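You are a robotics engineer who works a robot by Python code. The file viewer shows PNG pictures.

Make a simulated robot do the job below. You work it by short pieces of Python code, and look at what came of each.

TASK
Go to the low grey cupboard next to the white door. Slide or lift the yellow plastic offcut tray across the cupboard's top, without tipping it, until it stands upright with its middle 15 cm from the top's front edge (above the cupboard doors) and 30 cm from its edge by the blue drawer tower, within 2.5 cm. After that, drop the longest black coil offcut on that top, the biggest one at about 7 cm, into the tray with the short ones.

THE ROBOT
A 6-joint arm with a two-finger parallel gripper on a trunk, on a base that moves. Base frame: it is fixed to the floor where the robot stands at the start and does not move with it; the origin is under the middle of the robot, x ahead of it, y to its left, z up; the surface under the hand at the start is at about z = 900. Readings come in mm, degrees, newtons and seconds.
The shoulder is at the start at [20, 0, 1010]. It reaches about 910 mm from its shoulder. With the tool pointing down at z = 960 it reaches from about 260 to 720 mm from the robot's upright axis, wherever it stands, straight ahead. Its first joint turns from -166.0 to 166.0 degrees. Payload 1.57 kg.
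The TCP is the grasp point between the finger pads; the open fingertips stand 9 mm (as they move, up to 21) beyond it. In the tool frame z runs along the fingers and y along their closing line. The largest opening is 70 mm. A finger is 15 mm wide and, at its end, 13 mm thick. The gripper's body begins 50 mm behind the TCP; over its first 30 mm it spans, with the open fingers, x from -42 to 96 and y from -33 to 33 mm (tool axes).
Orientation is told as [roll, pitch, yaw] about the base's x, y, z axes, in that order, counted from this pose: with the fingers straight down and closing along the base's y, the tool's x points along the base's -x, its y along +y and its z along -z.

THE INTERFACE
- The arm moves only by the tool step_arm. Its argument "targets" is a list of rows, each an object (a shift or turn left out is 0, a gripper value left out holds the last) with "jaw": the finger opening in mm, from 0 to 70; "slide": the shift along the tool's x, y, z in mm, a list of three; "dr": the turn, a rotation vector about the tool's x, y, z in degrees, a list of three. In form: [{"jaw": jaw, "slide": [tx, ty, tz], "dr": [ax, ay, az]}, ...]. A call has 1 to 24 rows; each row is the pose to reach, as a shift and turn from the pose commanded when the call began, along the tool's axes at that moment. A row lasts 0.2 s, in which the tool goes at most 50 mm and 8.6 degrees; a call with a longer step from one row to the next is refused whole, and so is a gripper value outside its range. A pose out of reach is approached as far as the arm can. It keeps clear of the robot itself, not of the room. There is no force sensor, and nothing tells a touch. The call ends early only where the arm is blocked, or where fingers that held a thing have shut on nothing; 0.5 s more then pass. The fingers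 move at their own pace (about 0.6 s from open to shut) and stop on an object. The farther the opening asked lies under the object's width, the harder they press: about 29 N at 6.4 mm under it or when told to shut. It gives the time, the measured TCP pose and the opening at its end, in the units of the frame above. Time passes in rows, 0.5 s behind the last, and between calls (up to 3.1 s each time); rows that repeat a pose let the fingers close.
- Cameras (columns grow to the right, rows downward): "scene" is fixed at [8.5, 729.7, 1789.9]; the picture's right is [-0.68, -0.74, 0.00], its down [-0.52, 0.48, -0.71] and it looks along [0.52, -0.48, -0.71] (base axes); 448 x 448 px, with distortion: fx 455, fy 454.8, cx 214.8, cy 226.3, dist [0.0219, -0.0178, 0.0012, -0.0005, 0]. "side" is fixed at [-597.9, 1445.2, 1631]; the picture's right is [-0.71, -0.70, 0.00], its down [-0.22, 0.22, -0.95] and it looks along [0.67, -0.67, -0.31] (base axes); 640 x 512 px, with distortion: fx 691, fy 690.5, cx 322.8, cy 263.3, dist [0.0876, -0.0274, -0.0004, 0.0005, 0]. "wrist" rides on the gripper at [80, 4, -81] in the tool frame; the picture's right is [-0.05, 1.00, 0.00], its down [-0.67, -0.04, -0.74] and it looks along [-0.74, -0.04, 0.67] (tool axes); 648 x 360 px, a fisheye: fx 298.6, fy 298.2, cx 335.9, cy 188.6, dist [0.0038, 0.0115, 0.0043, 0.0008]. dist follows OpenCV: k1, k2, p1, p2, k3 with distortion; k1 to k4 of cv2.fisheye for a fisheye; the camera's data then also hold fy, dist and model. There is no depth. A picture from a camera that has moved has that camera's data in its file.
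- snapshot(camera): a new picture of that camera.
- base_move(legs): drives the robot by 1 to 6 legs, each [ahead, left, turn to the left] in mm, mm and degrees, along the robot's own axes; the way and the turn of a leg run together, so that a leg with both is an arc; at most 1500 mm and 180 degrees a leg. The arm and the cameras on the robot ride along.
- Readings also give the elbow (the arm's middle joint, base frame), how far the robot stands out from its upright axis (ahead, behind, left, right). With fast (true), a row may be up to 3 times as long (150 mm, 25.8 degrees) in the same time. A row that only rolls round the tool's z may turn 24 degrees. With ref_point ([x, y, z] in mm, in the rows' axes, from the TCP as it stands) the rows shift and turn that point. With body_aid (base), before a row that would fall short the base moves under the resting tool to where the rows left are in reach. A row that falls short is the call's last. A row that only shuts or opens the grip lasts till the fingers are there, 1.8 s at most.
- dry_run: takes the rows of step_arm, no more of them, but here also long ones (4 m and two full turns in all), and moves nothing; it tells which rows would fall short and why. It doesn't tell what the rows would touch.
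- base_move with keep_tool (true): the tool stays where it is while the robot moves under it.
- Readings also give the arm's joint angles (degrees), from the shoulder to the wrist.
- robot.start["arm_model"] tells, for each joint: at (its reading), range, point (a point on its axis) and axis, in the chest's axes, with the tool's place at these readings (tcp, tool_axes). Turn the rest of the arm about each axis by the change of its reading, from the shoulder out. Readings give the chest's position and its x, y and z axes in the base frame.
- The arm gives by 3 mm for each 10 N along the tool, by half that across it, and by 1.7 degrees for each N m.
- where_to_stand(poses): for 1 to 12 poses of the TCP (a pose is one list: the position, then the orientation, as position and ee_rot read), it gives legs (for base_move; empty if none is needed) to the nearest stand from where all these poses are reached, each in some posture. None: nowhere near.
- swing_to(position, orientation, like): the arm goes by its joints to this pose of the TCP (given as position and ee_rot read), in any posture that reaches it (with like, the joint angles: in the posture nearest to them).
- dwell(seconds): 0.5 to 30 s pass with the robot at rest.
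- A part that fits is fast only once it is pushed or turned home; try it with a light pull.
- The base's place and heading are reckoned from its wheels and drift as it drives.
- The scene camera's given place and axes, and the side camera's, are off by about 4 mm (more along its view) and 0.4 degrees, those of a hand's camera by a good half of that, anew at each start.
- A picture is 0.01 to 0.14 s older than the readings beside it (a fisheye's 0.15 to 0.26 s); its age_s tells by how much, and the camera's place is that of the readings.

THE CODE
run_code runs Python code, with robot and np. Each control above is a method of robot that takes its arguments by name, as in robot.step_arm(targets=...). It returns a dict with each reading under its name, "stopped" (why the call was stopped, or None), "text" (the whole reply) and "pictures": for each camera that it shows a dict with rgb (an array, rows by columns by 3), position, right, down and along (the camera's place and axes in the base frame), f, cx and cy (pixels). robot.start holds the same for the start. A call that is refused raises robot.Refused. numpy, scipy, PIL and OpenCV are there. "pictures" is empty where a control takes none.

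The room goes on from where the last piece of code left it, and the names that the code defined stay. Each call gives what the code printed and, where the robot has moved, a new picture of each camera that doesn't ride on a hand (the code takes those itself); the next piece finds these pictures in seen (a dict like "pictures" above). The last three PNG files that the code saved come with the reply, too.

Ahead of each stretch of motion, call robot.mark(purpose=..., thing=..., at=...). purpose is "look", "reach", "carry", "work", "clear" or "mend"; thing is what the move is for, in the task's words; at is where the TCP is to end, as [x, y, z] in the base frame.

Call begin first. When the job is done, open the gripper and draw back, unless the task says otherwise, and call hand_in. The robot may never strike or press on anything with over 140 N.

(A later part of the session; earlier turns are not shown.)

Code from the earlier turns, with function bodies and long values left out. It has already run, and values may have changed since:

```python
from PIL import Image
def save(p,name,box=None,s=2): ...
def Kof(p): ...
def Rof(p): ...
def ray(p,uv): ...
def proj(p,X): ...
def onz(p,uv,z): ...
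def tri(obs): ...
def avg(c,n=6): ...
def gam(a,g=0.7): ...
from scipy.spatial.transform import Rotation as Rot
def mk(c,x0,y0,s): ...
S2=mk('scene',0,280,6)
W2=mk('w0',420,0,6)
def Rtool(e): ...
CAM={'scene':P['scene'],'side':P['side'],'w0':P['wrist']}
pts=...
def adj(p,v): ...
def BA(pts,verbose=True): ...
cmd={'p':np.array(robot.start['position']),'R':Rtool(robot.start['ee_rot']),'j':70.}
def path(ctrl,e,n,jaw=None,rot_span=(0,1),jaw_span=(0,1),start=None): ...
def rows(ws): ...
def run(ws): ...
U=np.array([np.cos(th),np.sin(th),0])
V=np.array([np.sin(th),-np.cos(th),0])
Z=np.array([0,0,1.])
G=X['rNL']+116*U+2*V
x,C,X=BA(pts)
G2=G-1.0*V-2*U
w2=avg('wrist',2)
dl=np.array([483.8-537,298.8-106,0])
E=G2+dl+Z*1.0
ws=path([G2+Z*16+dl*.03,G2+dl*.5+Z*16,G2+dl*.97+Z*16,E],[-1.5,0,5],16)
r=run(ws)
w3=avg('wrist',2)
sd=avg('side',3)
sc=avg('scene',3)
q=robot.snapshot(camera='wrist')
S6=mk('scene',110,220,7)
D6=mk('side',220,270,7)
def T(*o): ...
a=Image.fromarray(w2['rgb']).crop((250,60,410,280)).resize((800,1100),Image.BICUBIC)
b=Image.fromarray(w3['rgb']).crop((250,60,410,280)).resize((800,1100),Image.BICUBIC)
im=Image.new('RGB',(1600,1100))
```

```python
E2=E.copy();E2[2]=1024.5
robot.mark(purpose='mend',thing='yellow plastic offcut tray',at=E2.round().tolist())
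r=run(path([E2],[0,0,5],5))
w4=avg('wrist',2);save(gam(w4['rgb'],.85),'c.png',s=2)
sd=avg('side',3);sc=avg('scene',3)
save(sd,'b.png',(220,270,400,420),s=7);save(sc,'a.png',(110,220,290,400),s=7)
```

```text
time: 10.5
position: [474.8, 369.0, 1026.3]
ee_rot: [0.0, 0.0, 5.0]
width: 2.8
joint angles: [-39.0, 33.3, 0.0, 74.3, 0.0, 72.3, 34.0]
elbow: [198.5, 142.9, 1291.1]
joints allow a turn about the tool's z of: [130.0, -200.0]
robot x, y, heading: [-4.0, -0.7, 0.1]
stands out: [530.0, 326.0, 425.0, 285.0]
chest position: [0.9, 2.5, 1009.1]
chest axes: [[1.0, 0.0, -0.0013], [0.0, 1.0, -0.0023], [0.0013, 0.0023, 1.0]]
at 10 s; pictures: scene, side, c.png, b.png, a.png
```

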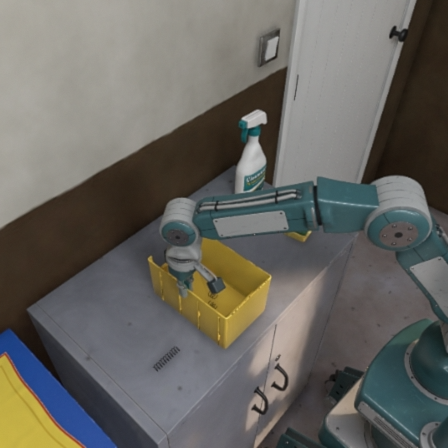

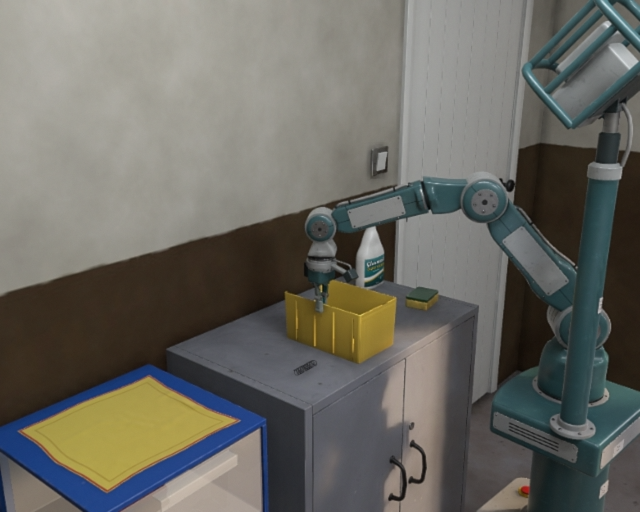

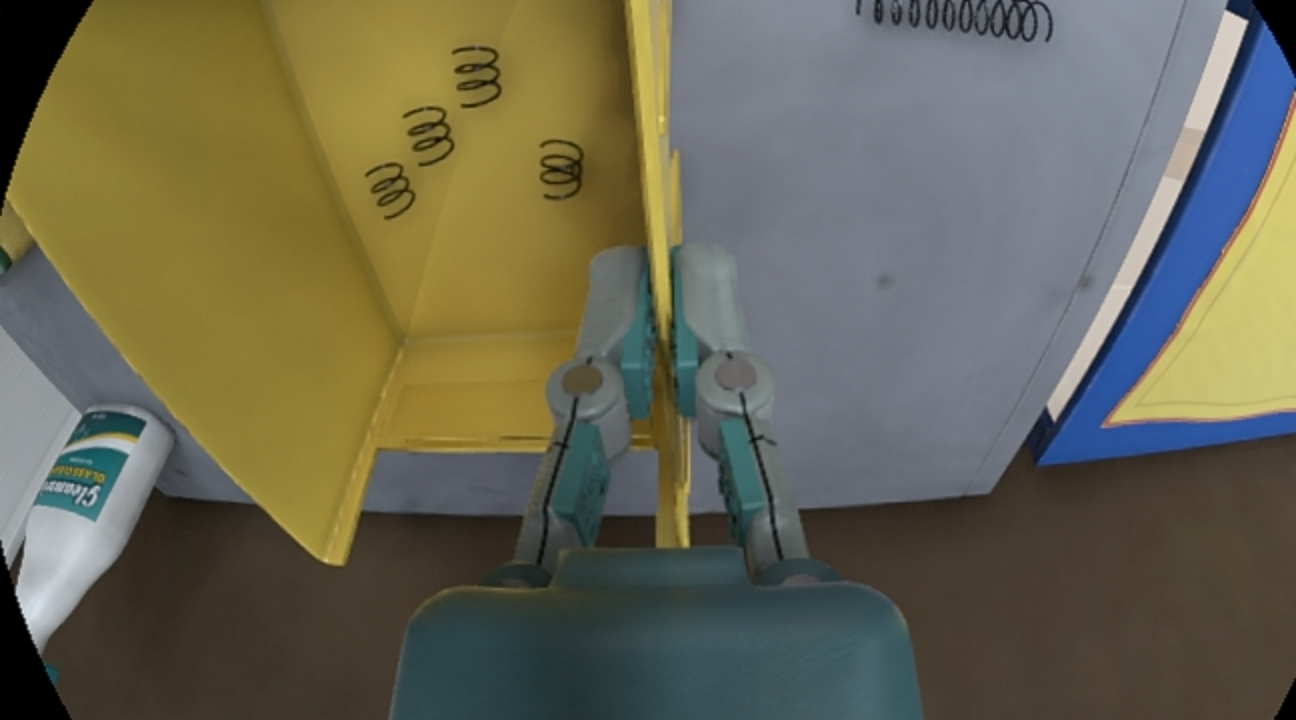

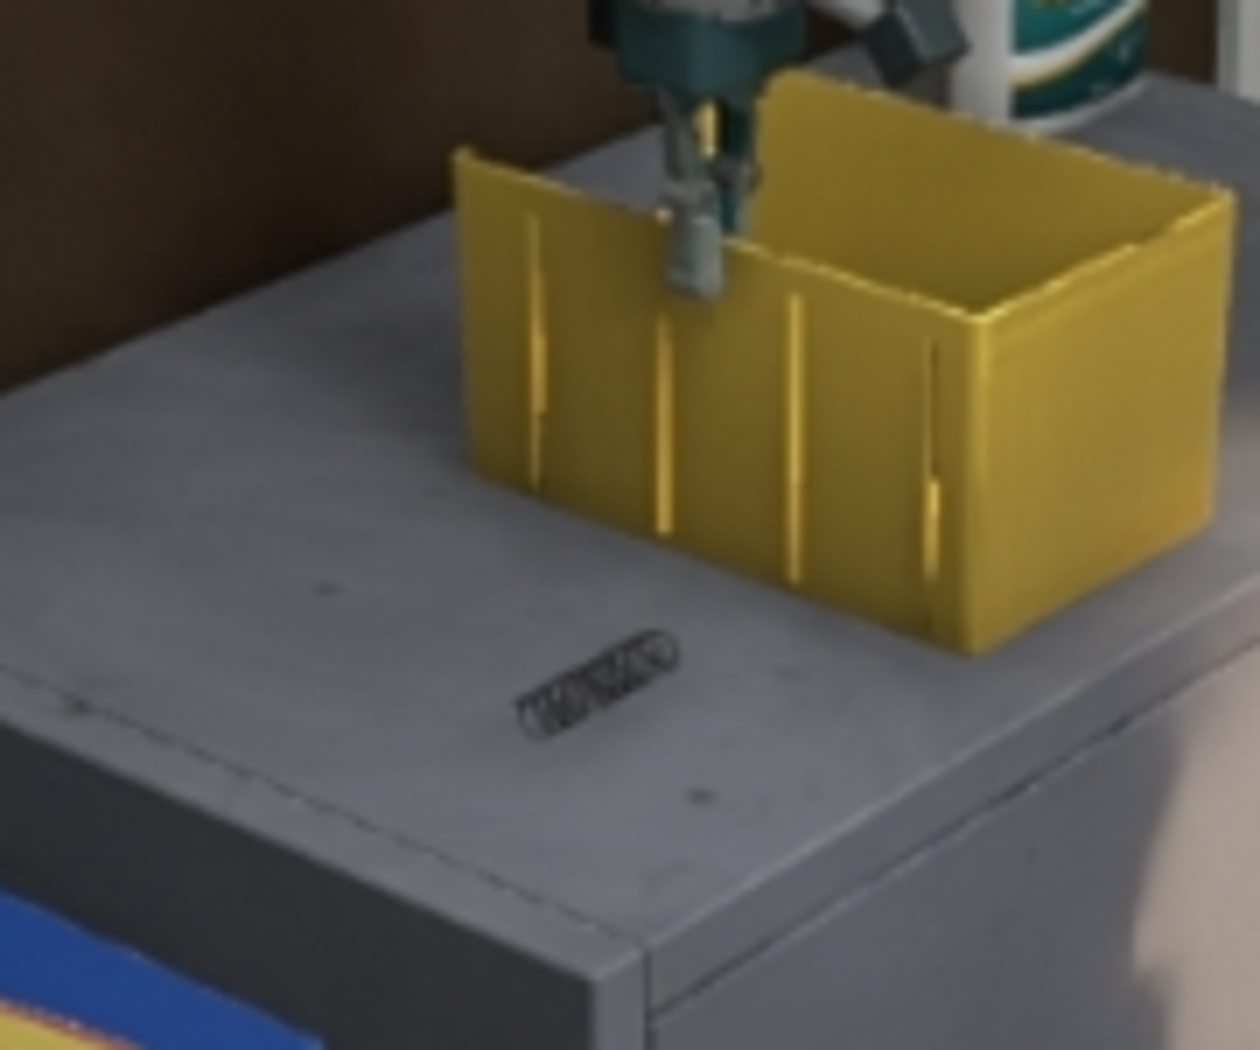

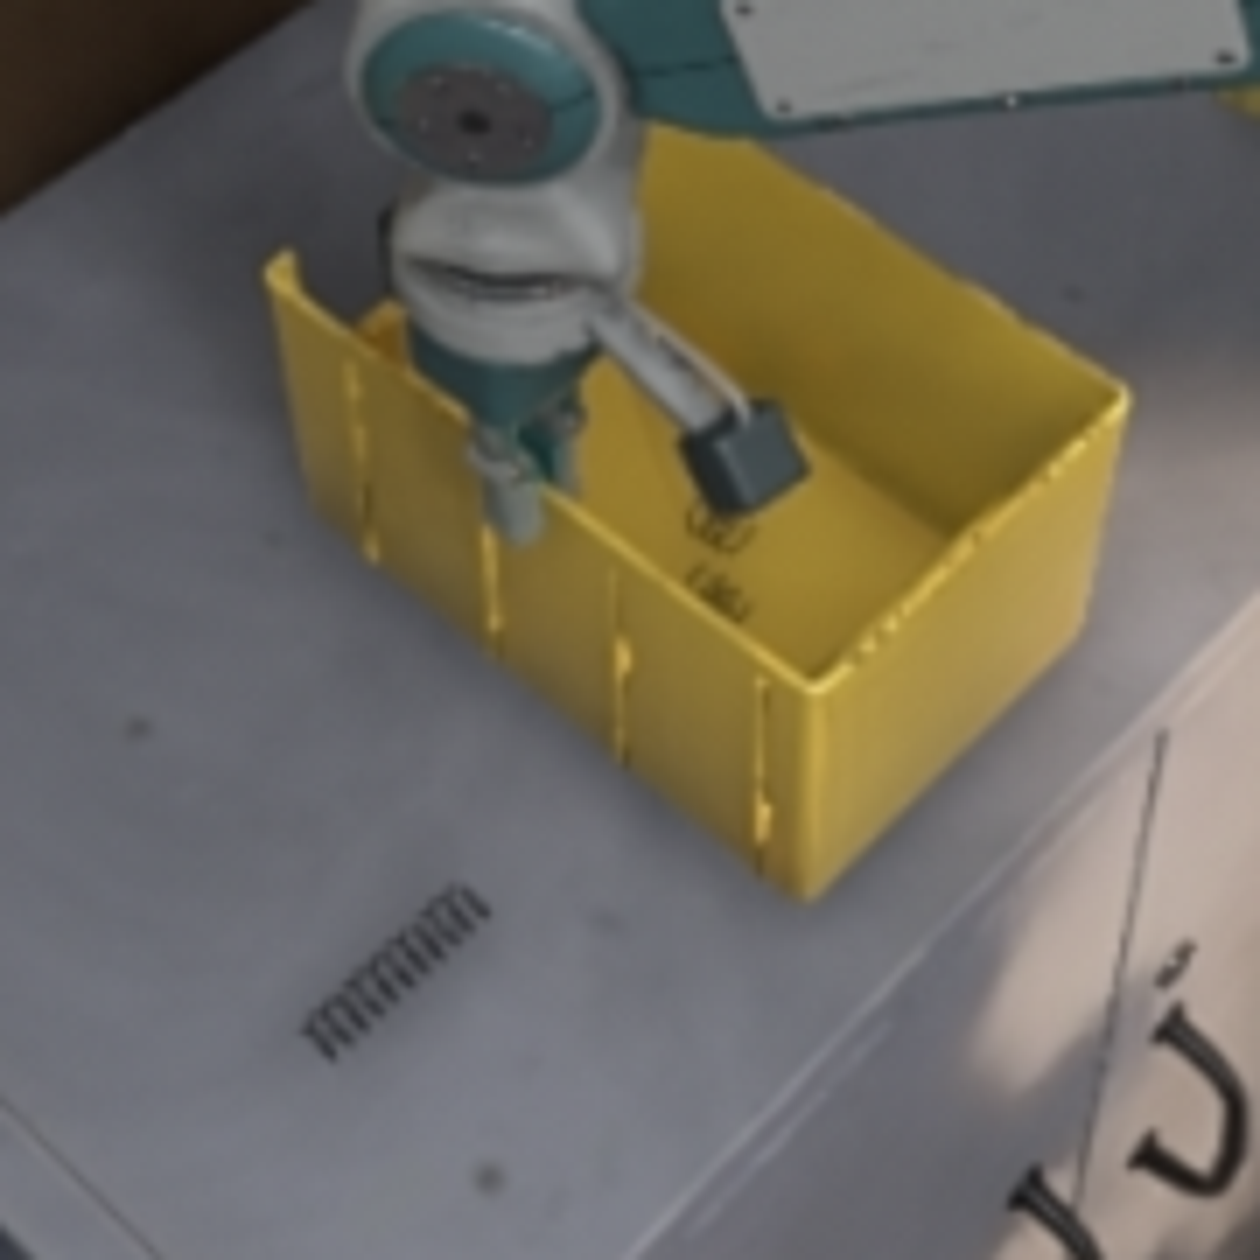

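```python
def cup(p): return np.array([(p-X['FL'])@U,(p-X['FL'])@V,p[2]])
t={'rNL':T(S6(811,694),D6(978,322)),'rNR':T(S6(1131,397),D6(1236,192)),'rFL':T(S6(264,272),D6(453,155)),'bNL':T(S6(807,904),D6(976,657)),'bNR':T(S6(1082,634),D6(1212,521))}
for k,v in t.items(): print(k,v,cup(v[0]))
mid=(t['rNR'][0]+t['rFL'][0])/2;print('mid',mid,cup(mid))
Cw=lambda p:adj(p,x[12:18])
W6=mk('w',0,0,2)
for uv in [(858,2),(1052,22),(880,24),(1030,41),(1035,1)]: print(uv,onz(Cw(w4),W6(*uv)[1],908.5))
for uv in [(930,533),(1068,410)]: print(onz(C['scene'],S2(*uv)[1],908.5))
for uv in [(688,143),(884,163)]: print(onz(C['w0'],W2(*uv)[1],908.5))
for uv in [(530,722),(665,648)]: print(onz(C['side'],D6(*uv)[1],908.5))
```

```text
rNL (array([ 362.5,  359.5, 1024.2]), [array([0.1, 0. ]), array([-0., -0.])]) [  34.55  227.76 1024.2 ]
rNR (array([ 372.5,  215.2, 1026.7]), [array([-0.2, -0. ]), array([ 0.2, -0. ])]) [  31.93  372.38 1026.7 ]
rFL (array([ 592. ,  379.2, 1025.7]), [array([0.1, 0. ]), array([-0., -0.])]) [ 264.89  228.14 1025.7 ]
bNL (array([364.1, 355.6, 903. ]), [array([ 0., -0.]), array([-0., -0.])]) [ 35.8  231.78 903.  ]
bNR (array([374.3, 220.1, 904.1]), [array([-0.2, -0. ]), array([ 0.2, -0. ])]) [ 34.15 367.66 904.1 ]
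mid [ 482.25  297.2  1026.2 ] [ 148.41  300.26 1026.2 ]
(858, 2) [434.26 431.03 908.5 ]
(1052, 22) [426.27 503.96 908.5 ]
(880, 24) [440.72 439.82 908.5 ]
(1030, 41) [435.44 497.3  908.5 ]
(1035, 1) [420.55 494.63 908.5 ]
[428.23 497.03 908.5 ]
[432.48 431.68 908.5 ]
[434.01 428.36 908.5 ]
[427.31 503.67 908.5 ]
[427.07 498.   908.5 ]
[433.65 431.11 908.5 ]
at 10 s; pictures: none, as the robot has not moved
```

```python
robot.mark(purpose='clear',thing='yellow plastic offcut tray',at=(E2+Z*45).round().tolist())
r=run([dict(cmd,j=36.)])
K=np.array([430.6,465,923.])
off=np.array([2.0,2.0,-1.5])  # commanded minus read
ws=path([E2+Z*52,[K[0]+2,K[1]+2,1085],K+off+Z*45],[0,0,-85],20,rot_span=(.17,1.0))
rv=[np.degrees(Rot.from_matrix(a['R'].T@b['R']).magnitude()) for a,b in zip(ws,ws[1:])];print(max(rv))
for w in ws: print(cup(w['p']),np.degrees(Rot.from_matrix(cmd['R'].T@w['R']).magnitude()).round(1))
d=robot.dry_run(targets=rows(ws));print(d['text'])
if 'every row is in reach' in d['text'] and r['width']>30:
    robot.mark(purpose='reach',thing='longest black coil offcut',at=K.round().tolist())
    r=run(ws)
w5=avg('wrist',3);save(gam(w5['rgb'],.85),'c.png',s=2.5)
sd=avg('side',3);sc=avg('scene',3)
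save(sd,'b.png',(220,270,400,420),s=7);save(sc,'a.png',(110,220,290,400),s=7)
```

```text
time: 12.0
position: [474.6, 370.1, 1027.0]
ee_rot: [-0.1, 0.0, 5.0]
width: 36.2
joint angles: [-39.1, 33.4, 0.0, 74.2, 0.0, 72.4, 34.1]
elbow: [196.3, 146.7, 1292.2]
joints allow a turn about the tool's z of: [130.0, -200.0]
robot x, y, heading: [-4.0, -0.7, 0.1]
stands out: [529.0, 326.0, 425.0, 285.0]
chest position: [0.8, 2.3, 1009.1]
chest axes: [[1.0, 0.0, -0.0012], [0.0, 1.0, -0.0021], [0.0012, 0.0021, 1.0]]
8.49757116306493
[ 149.23  225.9  1025.9 ] 0.0
[ 149.18  225.76 1030.06] 0.0
[ 148.95  225.12 1036.85] 0.0
[ 148.29  223.27 1045.96] 0.3
[ 146.78  219.04 1056.6 ] 2.0
[ 143.92  211.06 1067.12] 5.3
[ 139.6   199.   1075.21] 10.0
[ 134.28  184.12 1079.74] 16.0
[ 128.46  167.87 1080.53] 23.0
[ 123.01  152.64 1073.65] 30.8
[ 119.19  141.97 1060.09] 39.1
[ 116.86  135.47 1044.21] 47.6
[ 115.46  131.56 1028.27] 56.0
[ 114.63  129.25 1013.26] 64.0
[114.16 127.93 999.77] 71.3
[113.92 127.24 988.2 ] 77.7
[113.8  126.92 978.89] 82.9
[113.76 126.81 972.06] 86.8
[113.75 126.78 967.9 ] 89.2
[113.75 126.78 966.5 ] 90.0
every row is in reach
time: 16.5
position: [431.0, 466.6, 968.3]
ee_rot: [-0.1, -0.1, -84.9]
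width: 36.2
joint angles: [-48.6, 42.2, 0.0, 68.7, 0.0, 69.2, 133.4]
elbow: [201.9, 205.3, 1254.6]
joints allow a turn about the tool's z of: [30.0, -300.0]
robot x, y, heading: [-4.0, -0.7, 0.1]
stands out: [486.0, 326.0, 573.0, 285.0]
chest position: [0.8, 2.8, 1009.1]
chest axes: [[1.0, 0.0, -0.0012], [0.0, 1.0, -0.0026], [0.0012, 0.0026, 1.0]]
at 16 s; pictures: scene, side, c.png, b.png, a.png
```

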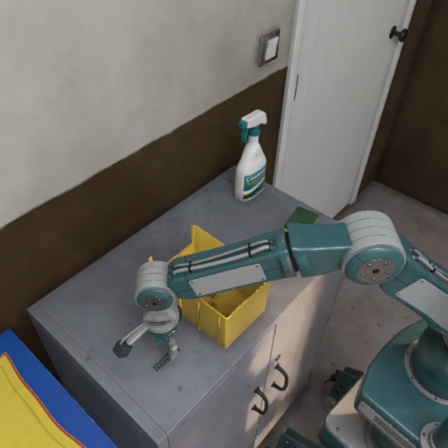

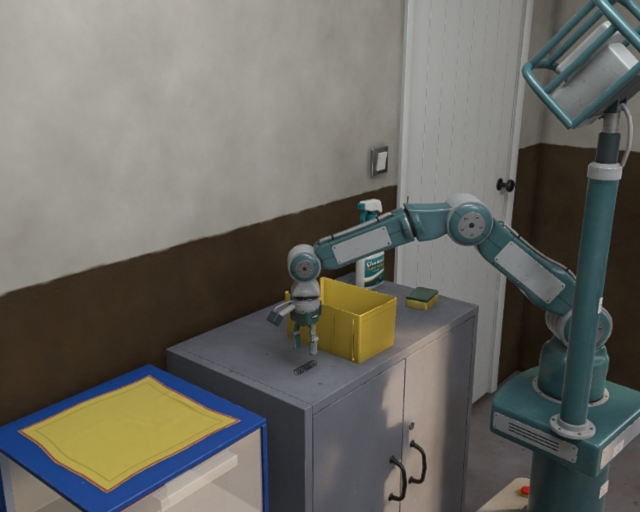

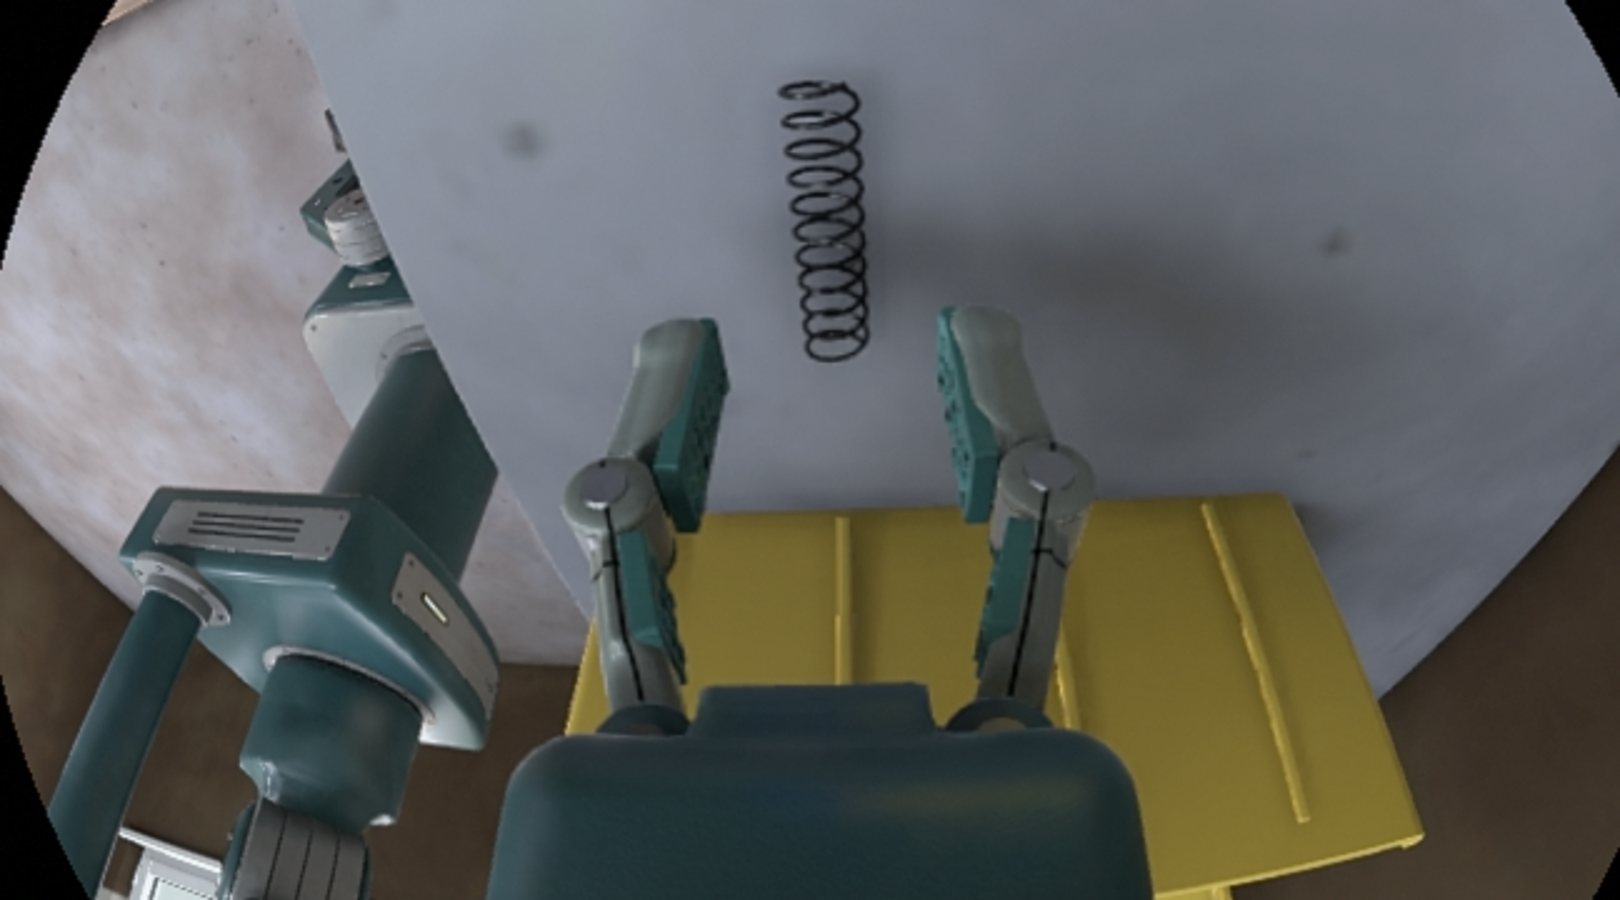

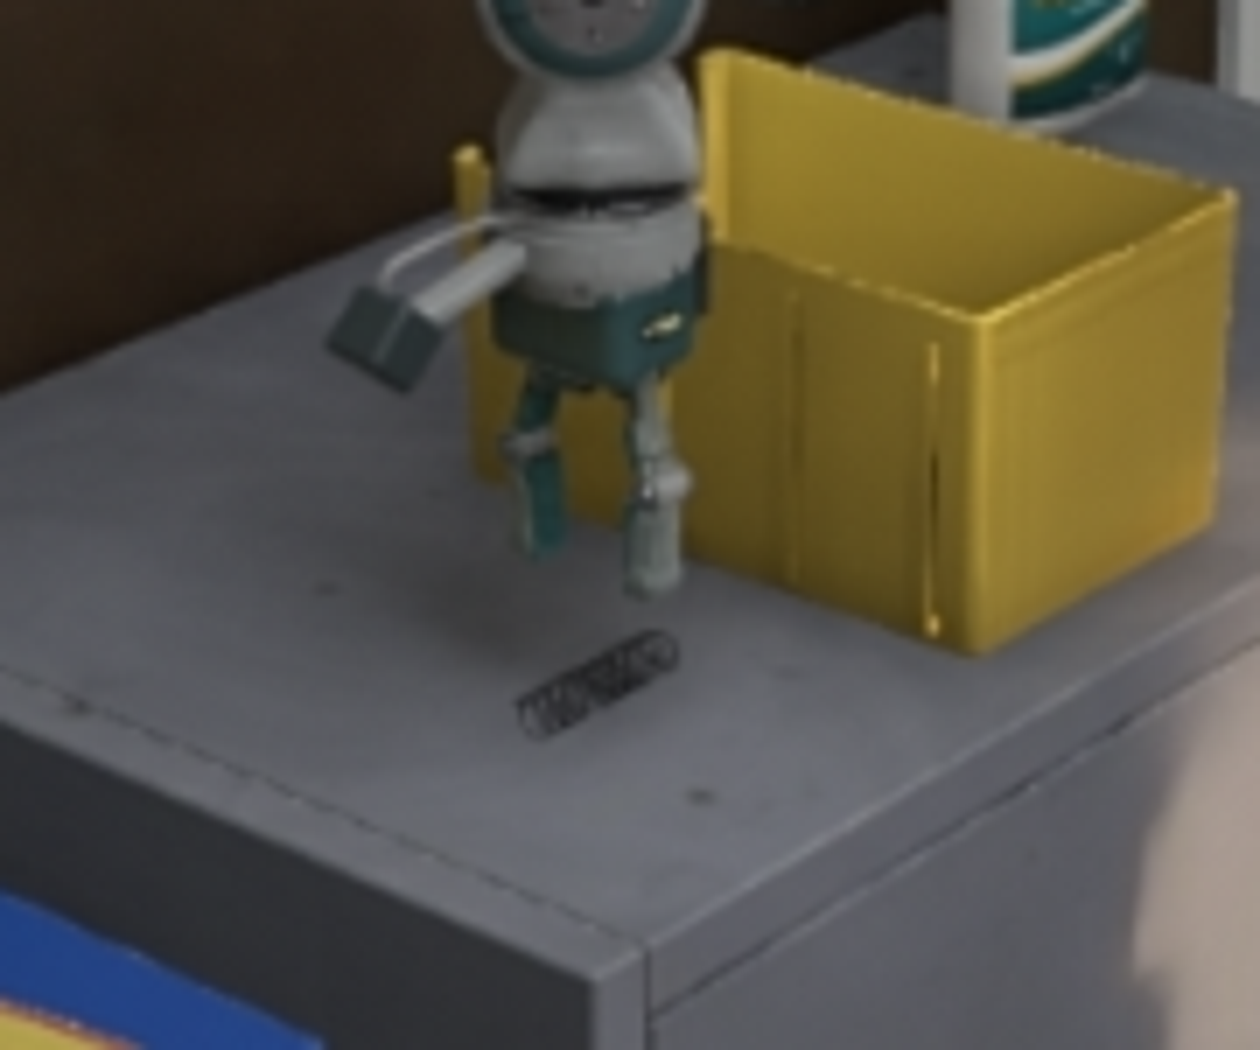

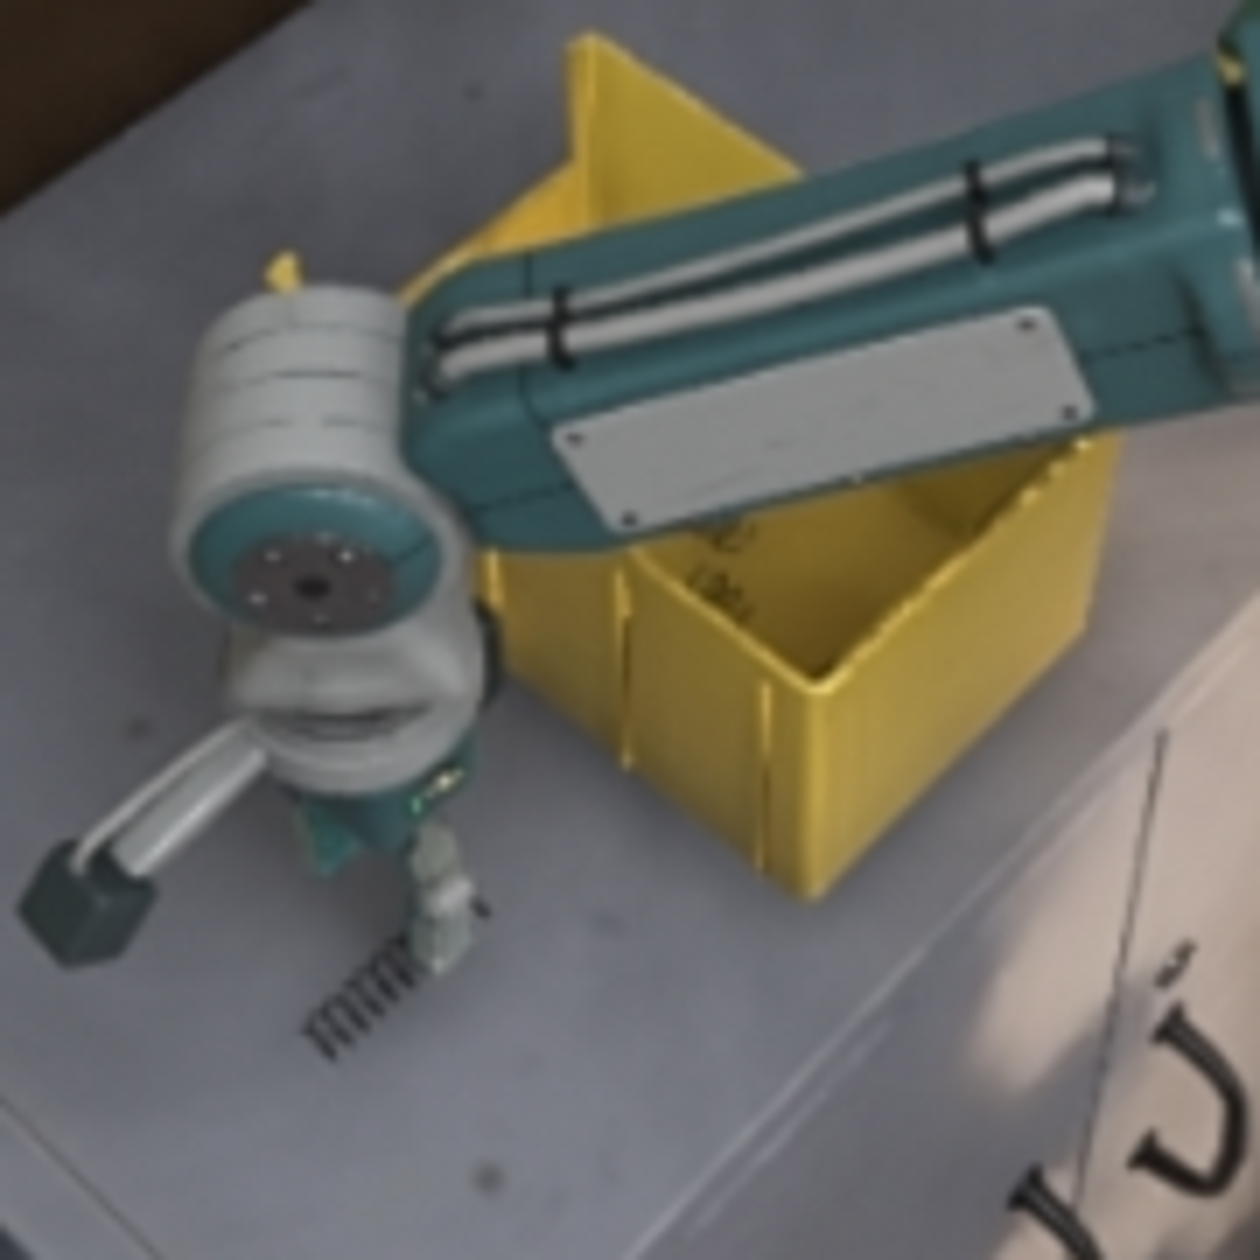

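```python
CAM['w5']=w5;CAM['w4']=w4;W7=mk('w5',0,0,2.5);W8=mk('w4',0,0,2)
for k,uv in {'s3':(523,140),'s1':(1335,243),'s6':(1305,454)}.items(): pts[k].append(W7(*uv))
for k,uv in {'s1':(884,281),'s2':(1085,283),'BL':(990,493),'blue':(1037,466),'cloth':(1102,428)}.items(): pts[k].append(W8(*uv))
x,C,X=BA(pts,False)
for k in ['FL','FR','BL','s1','s3','coil']: print(k,X[k],[(proj(C[c],X[k])[0]-u).round(1) for c,u in pts[k]])
zc=x[18]+8
for a,b in [((779,92),(861,100)),((792,230),(867,228)),((805,347),(870,340))]:
    pa,pb=[onz(C['w5'],W7(*u)[1],zc) for u in(a,b)];print((pa+pb)/2,np.linalg.norm(pa-pb))
print('finger',T(S6(440,962),D6(654,590)),T(S6(332,860),D6(542,552)))
```

```text
[[ 4.18 -3.23  0.98  0.05 -0.51  0.22]
 [ 1.24  2.1   3.36  0.36 -0.01  0.11]
 [ 1.58  0.88  2.66  0.08  0.12  0.08]] 899.714063647249 29.755122642738257
FL [307.24 583.05 899.65] [array([-0. ,  0.5]), array([-0. , -0.4])]
FR [ 372.04 -157.83  899.71] [array([-0.3, -0.2]), array([0.1, 0.1])]
BL [751.99 622.96 899.63] [array([ 0.3, -0.2]), array([-0.2,  0.1]), array([ 0.1, -0.3]), array([ 0.1, -0.3]), array([-0.2,  0.5])]
s1 [557.25 470.48 899.84] [array([-0. , -0.1]), array([-0.1,  0.1]), array([0.2, 0.1]), array([-0. ,  0.2]), array([-0.2, -0.1]), array([-0.2,  0. ])]
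s3 [362.6  483.41 899.89] [array([0.3, 0. ]), array([0.1, 0.1]), array([ 0.1, -0.1])]
coil [430.12 464.29 906.99] [array([-0. , -0.2]), array([-0.2,  0. ]), array([ 0. , -0.2])]
[427.14 494.08 907.71] 15.679155962894226
[429.78 463.98 907.71] 15.889134294188226
[432.52 432.66 907.71] 15.6242401500797
finger (array([401.9, 466.3, 951.3]), [array([0.1, 0. ]), array([-0., -0.])]) (array([451. , 468.5, 948.7]), [array([-0.1, -0. ]), array([0.1, 0. ])])
at 16 s; pictures: none, as the robot has not moved
```

```python
off=cmd['p']-np.array(r['position'])
K=np.array([430.3,465,923.])
robot.mark(purpose='reach',thing='longest black coil offcut',at=K.round().tolist())
ws=path([K+off],[0,0,-85],5,jaw=28,jaw_span=(.2,.9))
ws.append(dict(ws[-1],j=12.))
r=run(ws)
w6=avg('wrist',2);save(gam(w6['rgb'],.85),'c.png',s=2)
save(avg('side',2),'b.png',(220,270,400,420),s=7)
```

```text
time: 18.3
position: [427.8, 464.3, 922.1]
ee_rot: [-0.1, -0.1, -84.9]
width: 16.1
joint angles: [-48.5, 44.2, 0.0, 72.5, 0.0, 63.2, 133.3]
elbow: [207.1, 208.8, 1241.2]
joints allow a turn about the tool's z of: [30.0, -300.0]
robot x, y, heading: [-4.0, -0.7, 0.1]
stands out: [486.0, 326.0, 571.0, 285.0]
chest position: [0.8, 2.8, 1009.1]
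chest axes: [[1.0, 0.0, -0.0011], [0.0, 1.0, -0.0026], [0.0011, 0.0026, 1.0]]
at 18 s; pictures: scene, side, c.png, b.png
```

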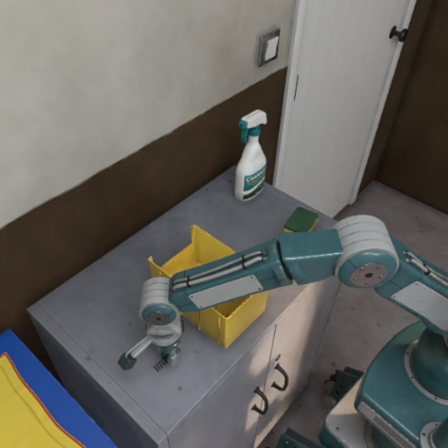

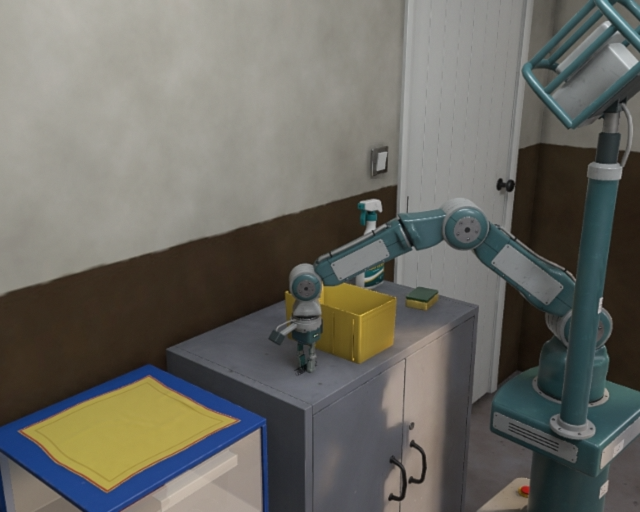

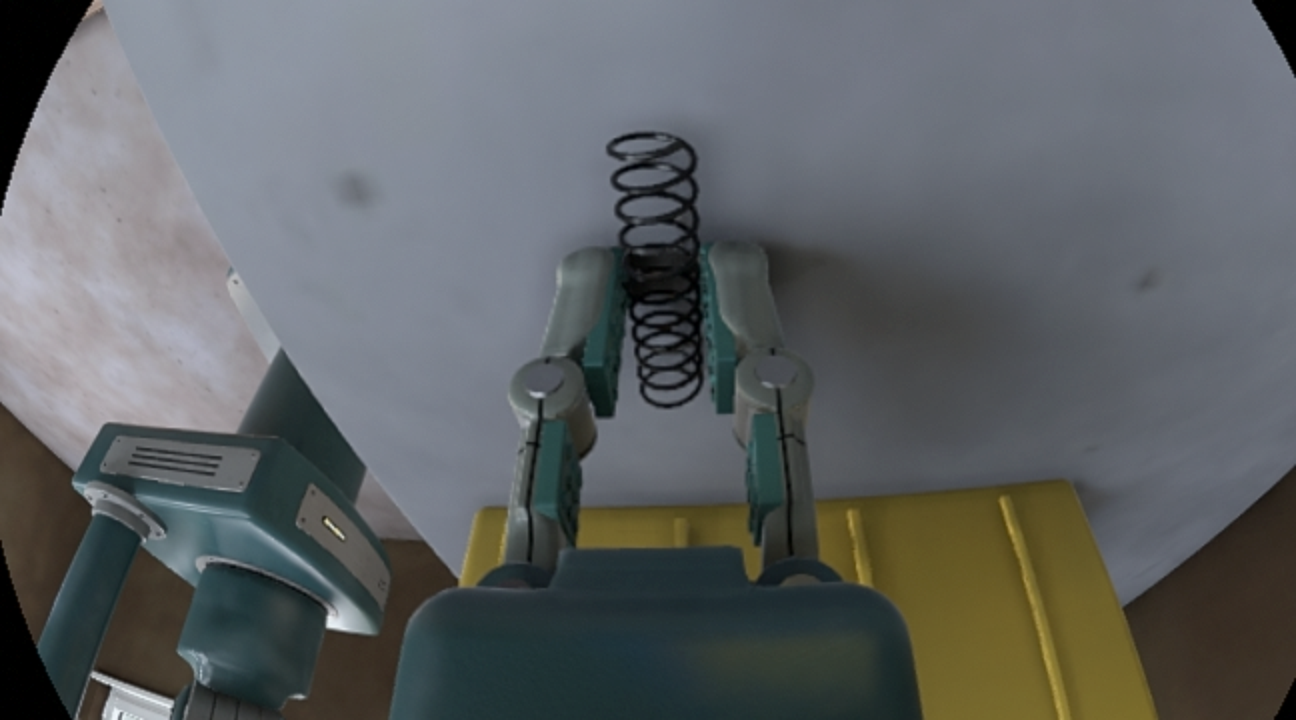

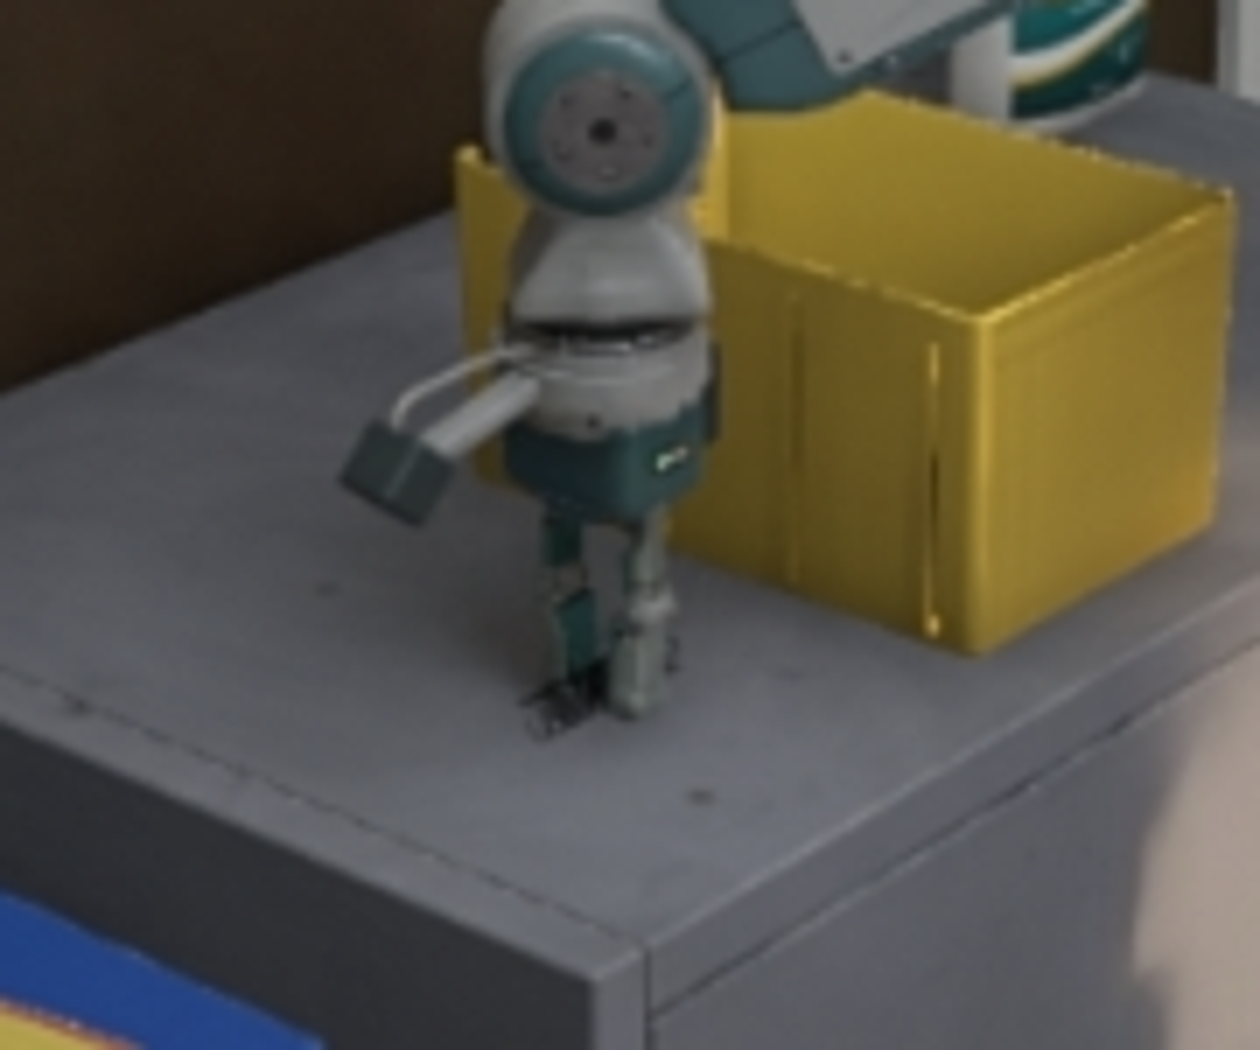

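```python
for uv in [(477,76),(429,135),(390,190),(561,170)]: print(cup(onz(C['w4'],W8(*uv)[1],911)))
for uv in [(407,340),(570,333)]: print('floor end',cup(onz(C['w4'],W8(*uv)[1],903)))
def uncup(u,v,z): p=X['FL']+u*U+v*V;p[2]=z;return p
```

```text
[131.41 290.88 911.  ]
[151.  314.4 911. ]
[171.61 338.05 911.  ]
[172.02 267.63 911.  ]
floor end [261.42 366.74 903.  ]
floor end [262.68 280.51 903.  ]
at 18 s; pictures: none, as the robot has not moved
```

```python
Dp=uncup(92,300,986)+off
p0=cmd['p'].copy()
ws=path([[p0[0],p0[1],1092],[Dp[0],Dp[1],1092],Dp],[0,0,-85],17)
for w in ws: print(cup(w['p']))
d=robot.dry_run(targets=rows(ws));print(d['text'])
ok=all(w['p'][2]-23>1040 for w in ws if 180<cup(w['p'])[1]<275)
print(ok)
if ok and 'every row is in reach' in d['text']:
    robot.mark(purpose='carry',thing='longest black coil offcut',at=(Dp-off).round().tolist())
    r=run(ws)
w7=avg('wrist',2);save(gam(w7['rgb'],.85),'c.png',s=2)
```

```text
[113.93 128.08 924.36]
[113.91 128.19 933.73]
[113.85 128.69 948.99]
[113.69 130.09 969.59]
[113.32 133.23 994.7 ]
[ 112.58  139.5  1023.11]
[ 111.18  151.31 1052.69]
[ 108.68  172.42 1078.49]
[ 105.01  203.52 1091.33]
[ 101.07  236.79 1089.78]
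[  97.65  265.69 1077.23]
[  95.41  284.7  1055.56]
[  94.29  294.16 1032.18]
[  93.82  298.1  1011.94]
[ 93.67 299.43 996.73]
[ 93.63 299.72 987.36]
[ 93.63 299.74 984.2 ]
every row is in reach
True
time: 22.0
position: [425.2, 291.7, 984.9]
ee_rot: [-0.1, -0.1, -84.9]
width: 16.1
joint angles: [-35.6, 22.1, 0.0, 99.1, 0.0, 58.8, 120.4]
elbow: [159.1, 98.5, 1332.1]
joints allow a turn about the tool's z of: [50.0, -290.0]
robot x, y, heading: [-4.0, -0.7, 0.1]
stands out: [483.0, 326.0, 398.0, 285.0]
chest position: [0.7, 2.0, 1009.1]
chest axes: [[1.0, 0.0, -0.0011], [0.0, 1.0, -0.0018], [0.0011, 0.0018, 1.0]]
at 22 s; pictures: scene, side, c.png
```

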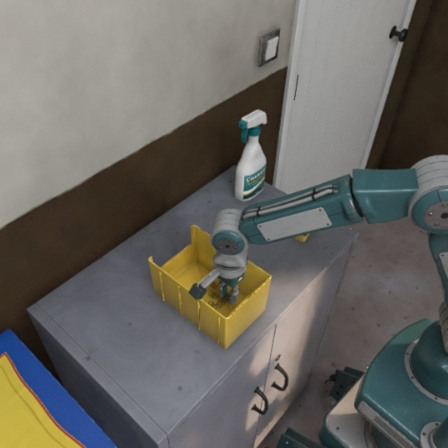

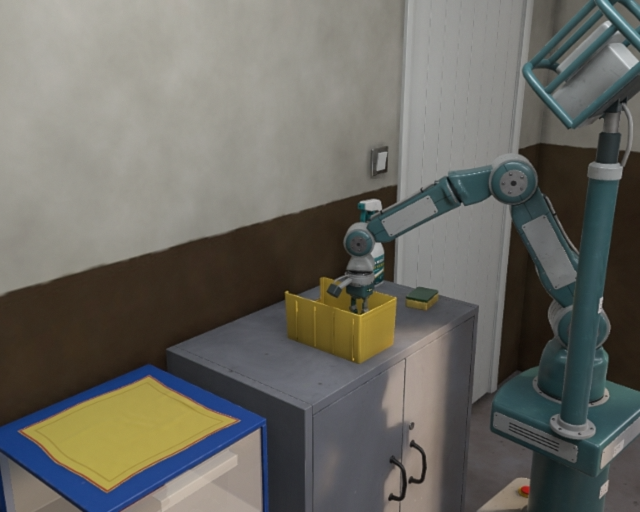

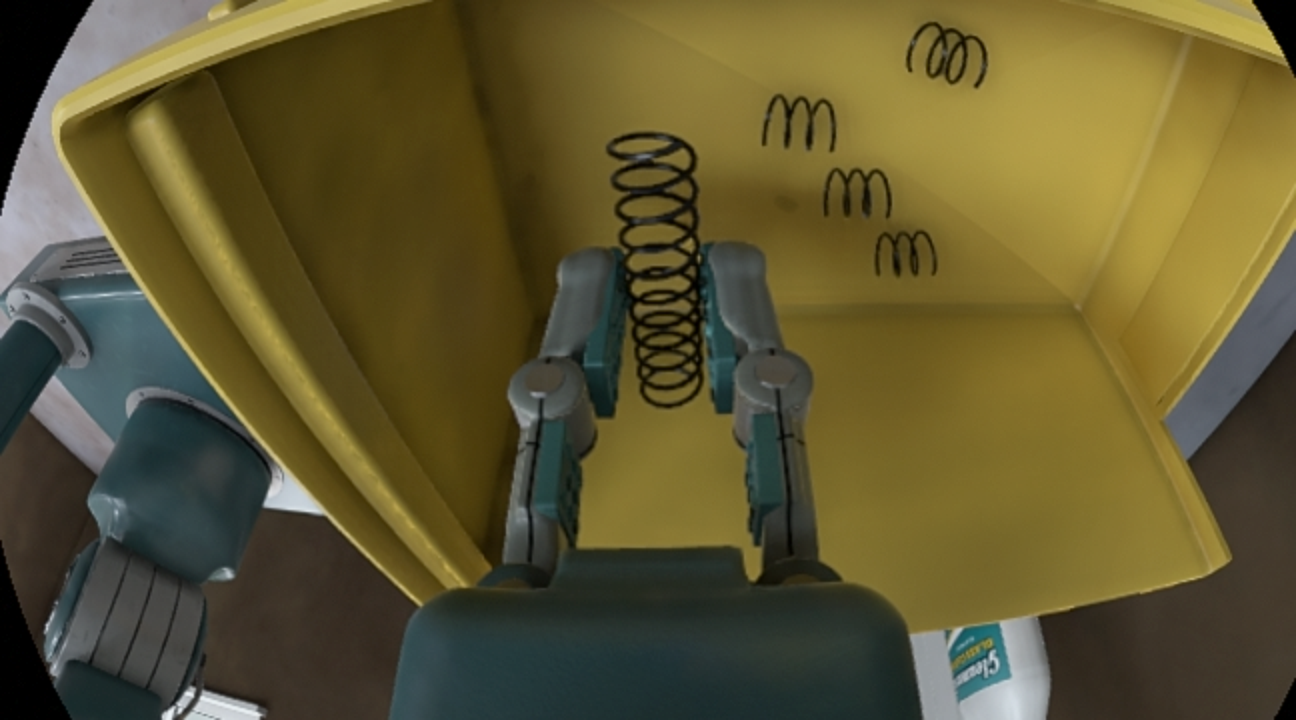

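```python
up=cmd['p']+Z*170
robot.mark(purpose='clear',thing='longest black coil offcut',at=(up-off).round().tolist())
o=dict(cmd,j=32.)
ws=[o]+path([up],[0,0,-85],8,jaw=70,jaw_span=(.5,1),start=o)
r=run(ws)
w8=avg('wrist',2);save(gam(w8['rgb'],.85),'c.png',s=2)
sd=avg('side',3);sc=avg('scene',3)
save(sd,'b.png',(220,270,400,420),s=7);save(sc,'a.png',(110,220,290,400),s=7)
```

```text
time: 24.4
position: [426.9, 292.0, 1158.3]
ee_rot: [0.0, -0.1, -84.8]
width: 70.1
joint angles: [-35.5, 16.4, 0.0, 79.1, 0.0, 84.5, 120.3]
elbow: [134.1, 82.2, 1348.3]
joints allow a turn about the tool's z of: [50.0, -290.0]
robot x, y, heading: [-4.0, -0.7, 0.1]
stands out: [481.0, 326.0, 398.0, 285.0]
chest position: [0.4, 2.6, 1007.9]
chest axes: [[1.0, 0.0, -0.001], [0.0, 1.0, -0.0017], [0.001, 0.0017, 1.0]]
at 24 s; pictures: scene, side, c.png, b.png, a.png
```

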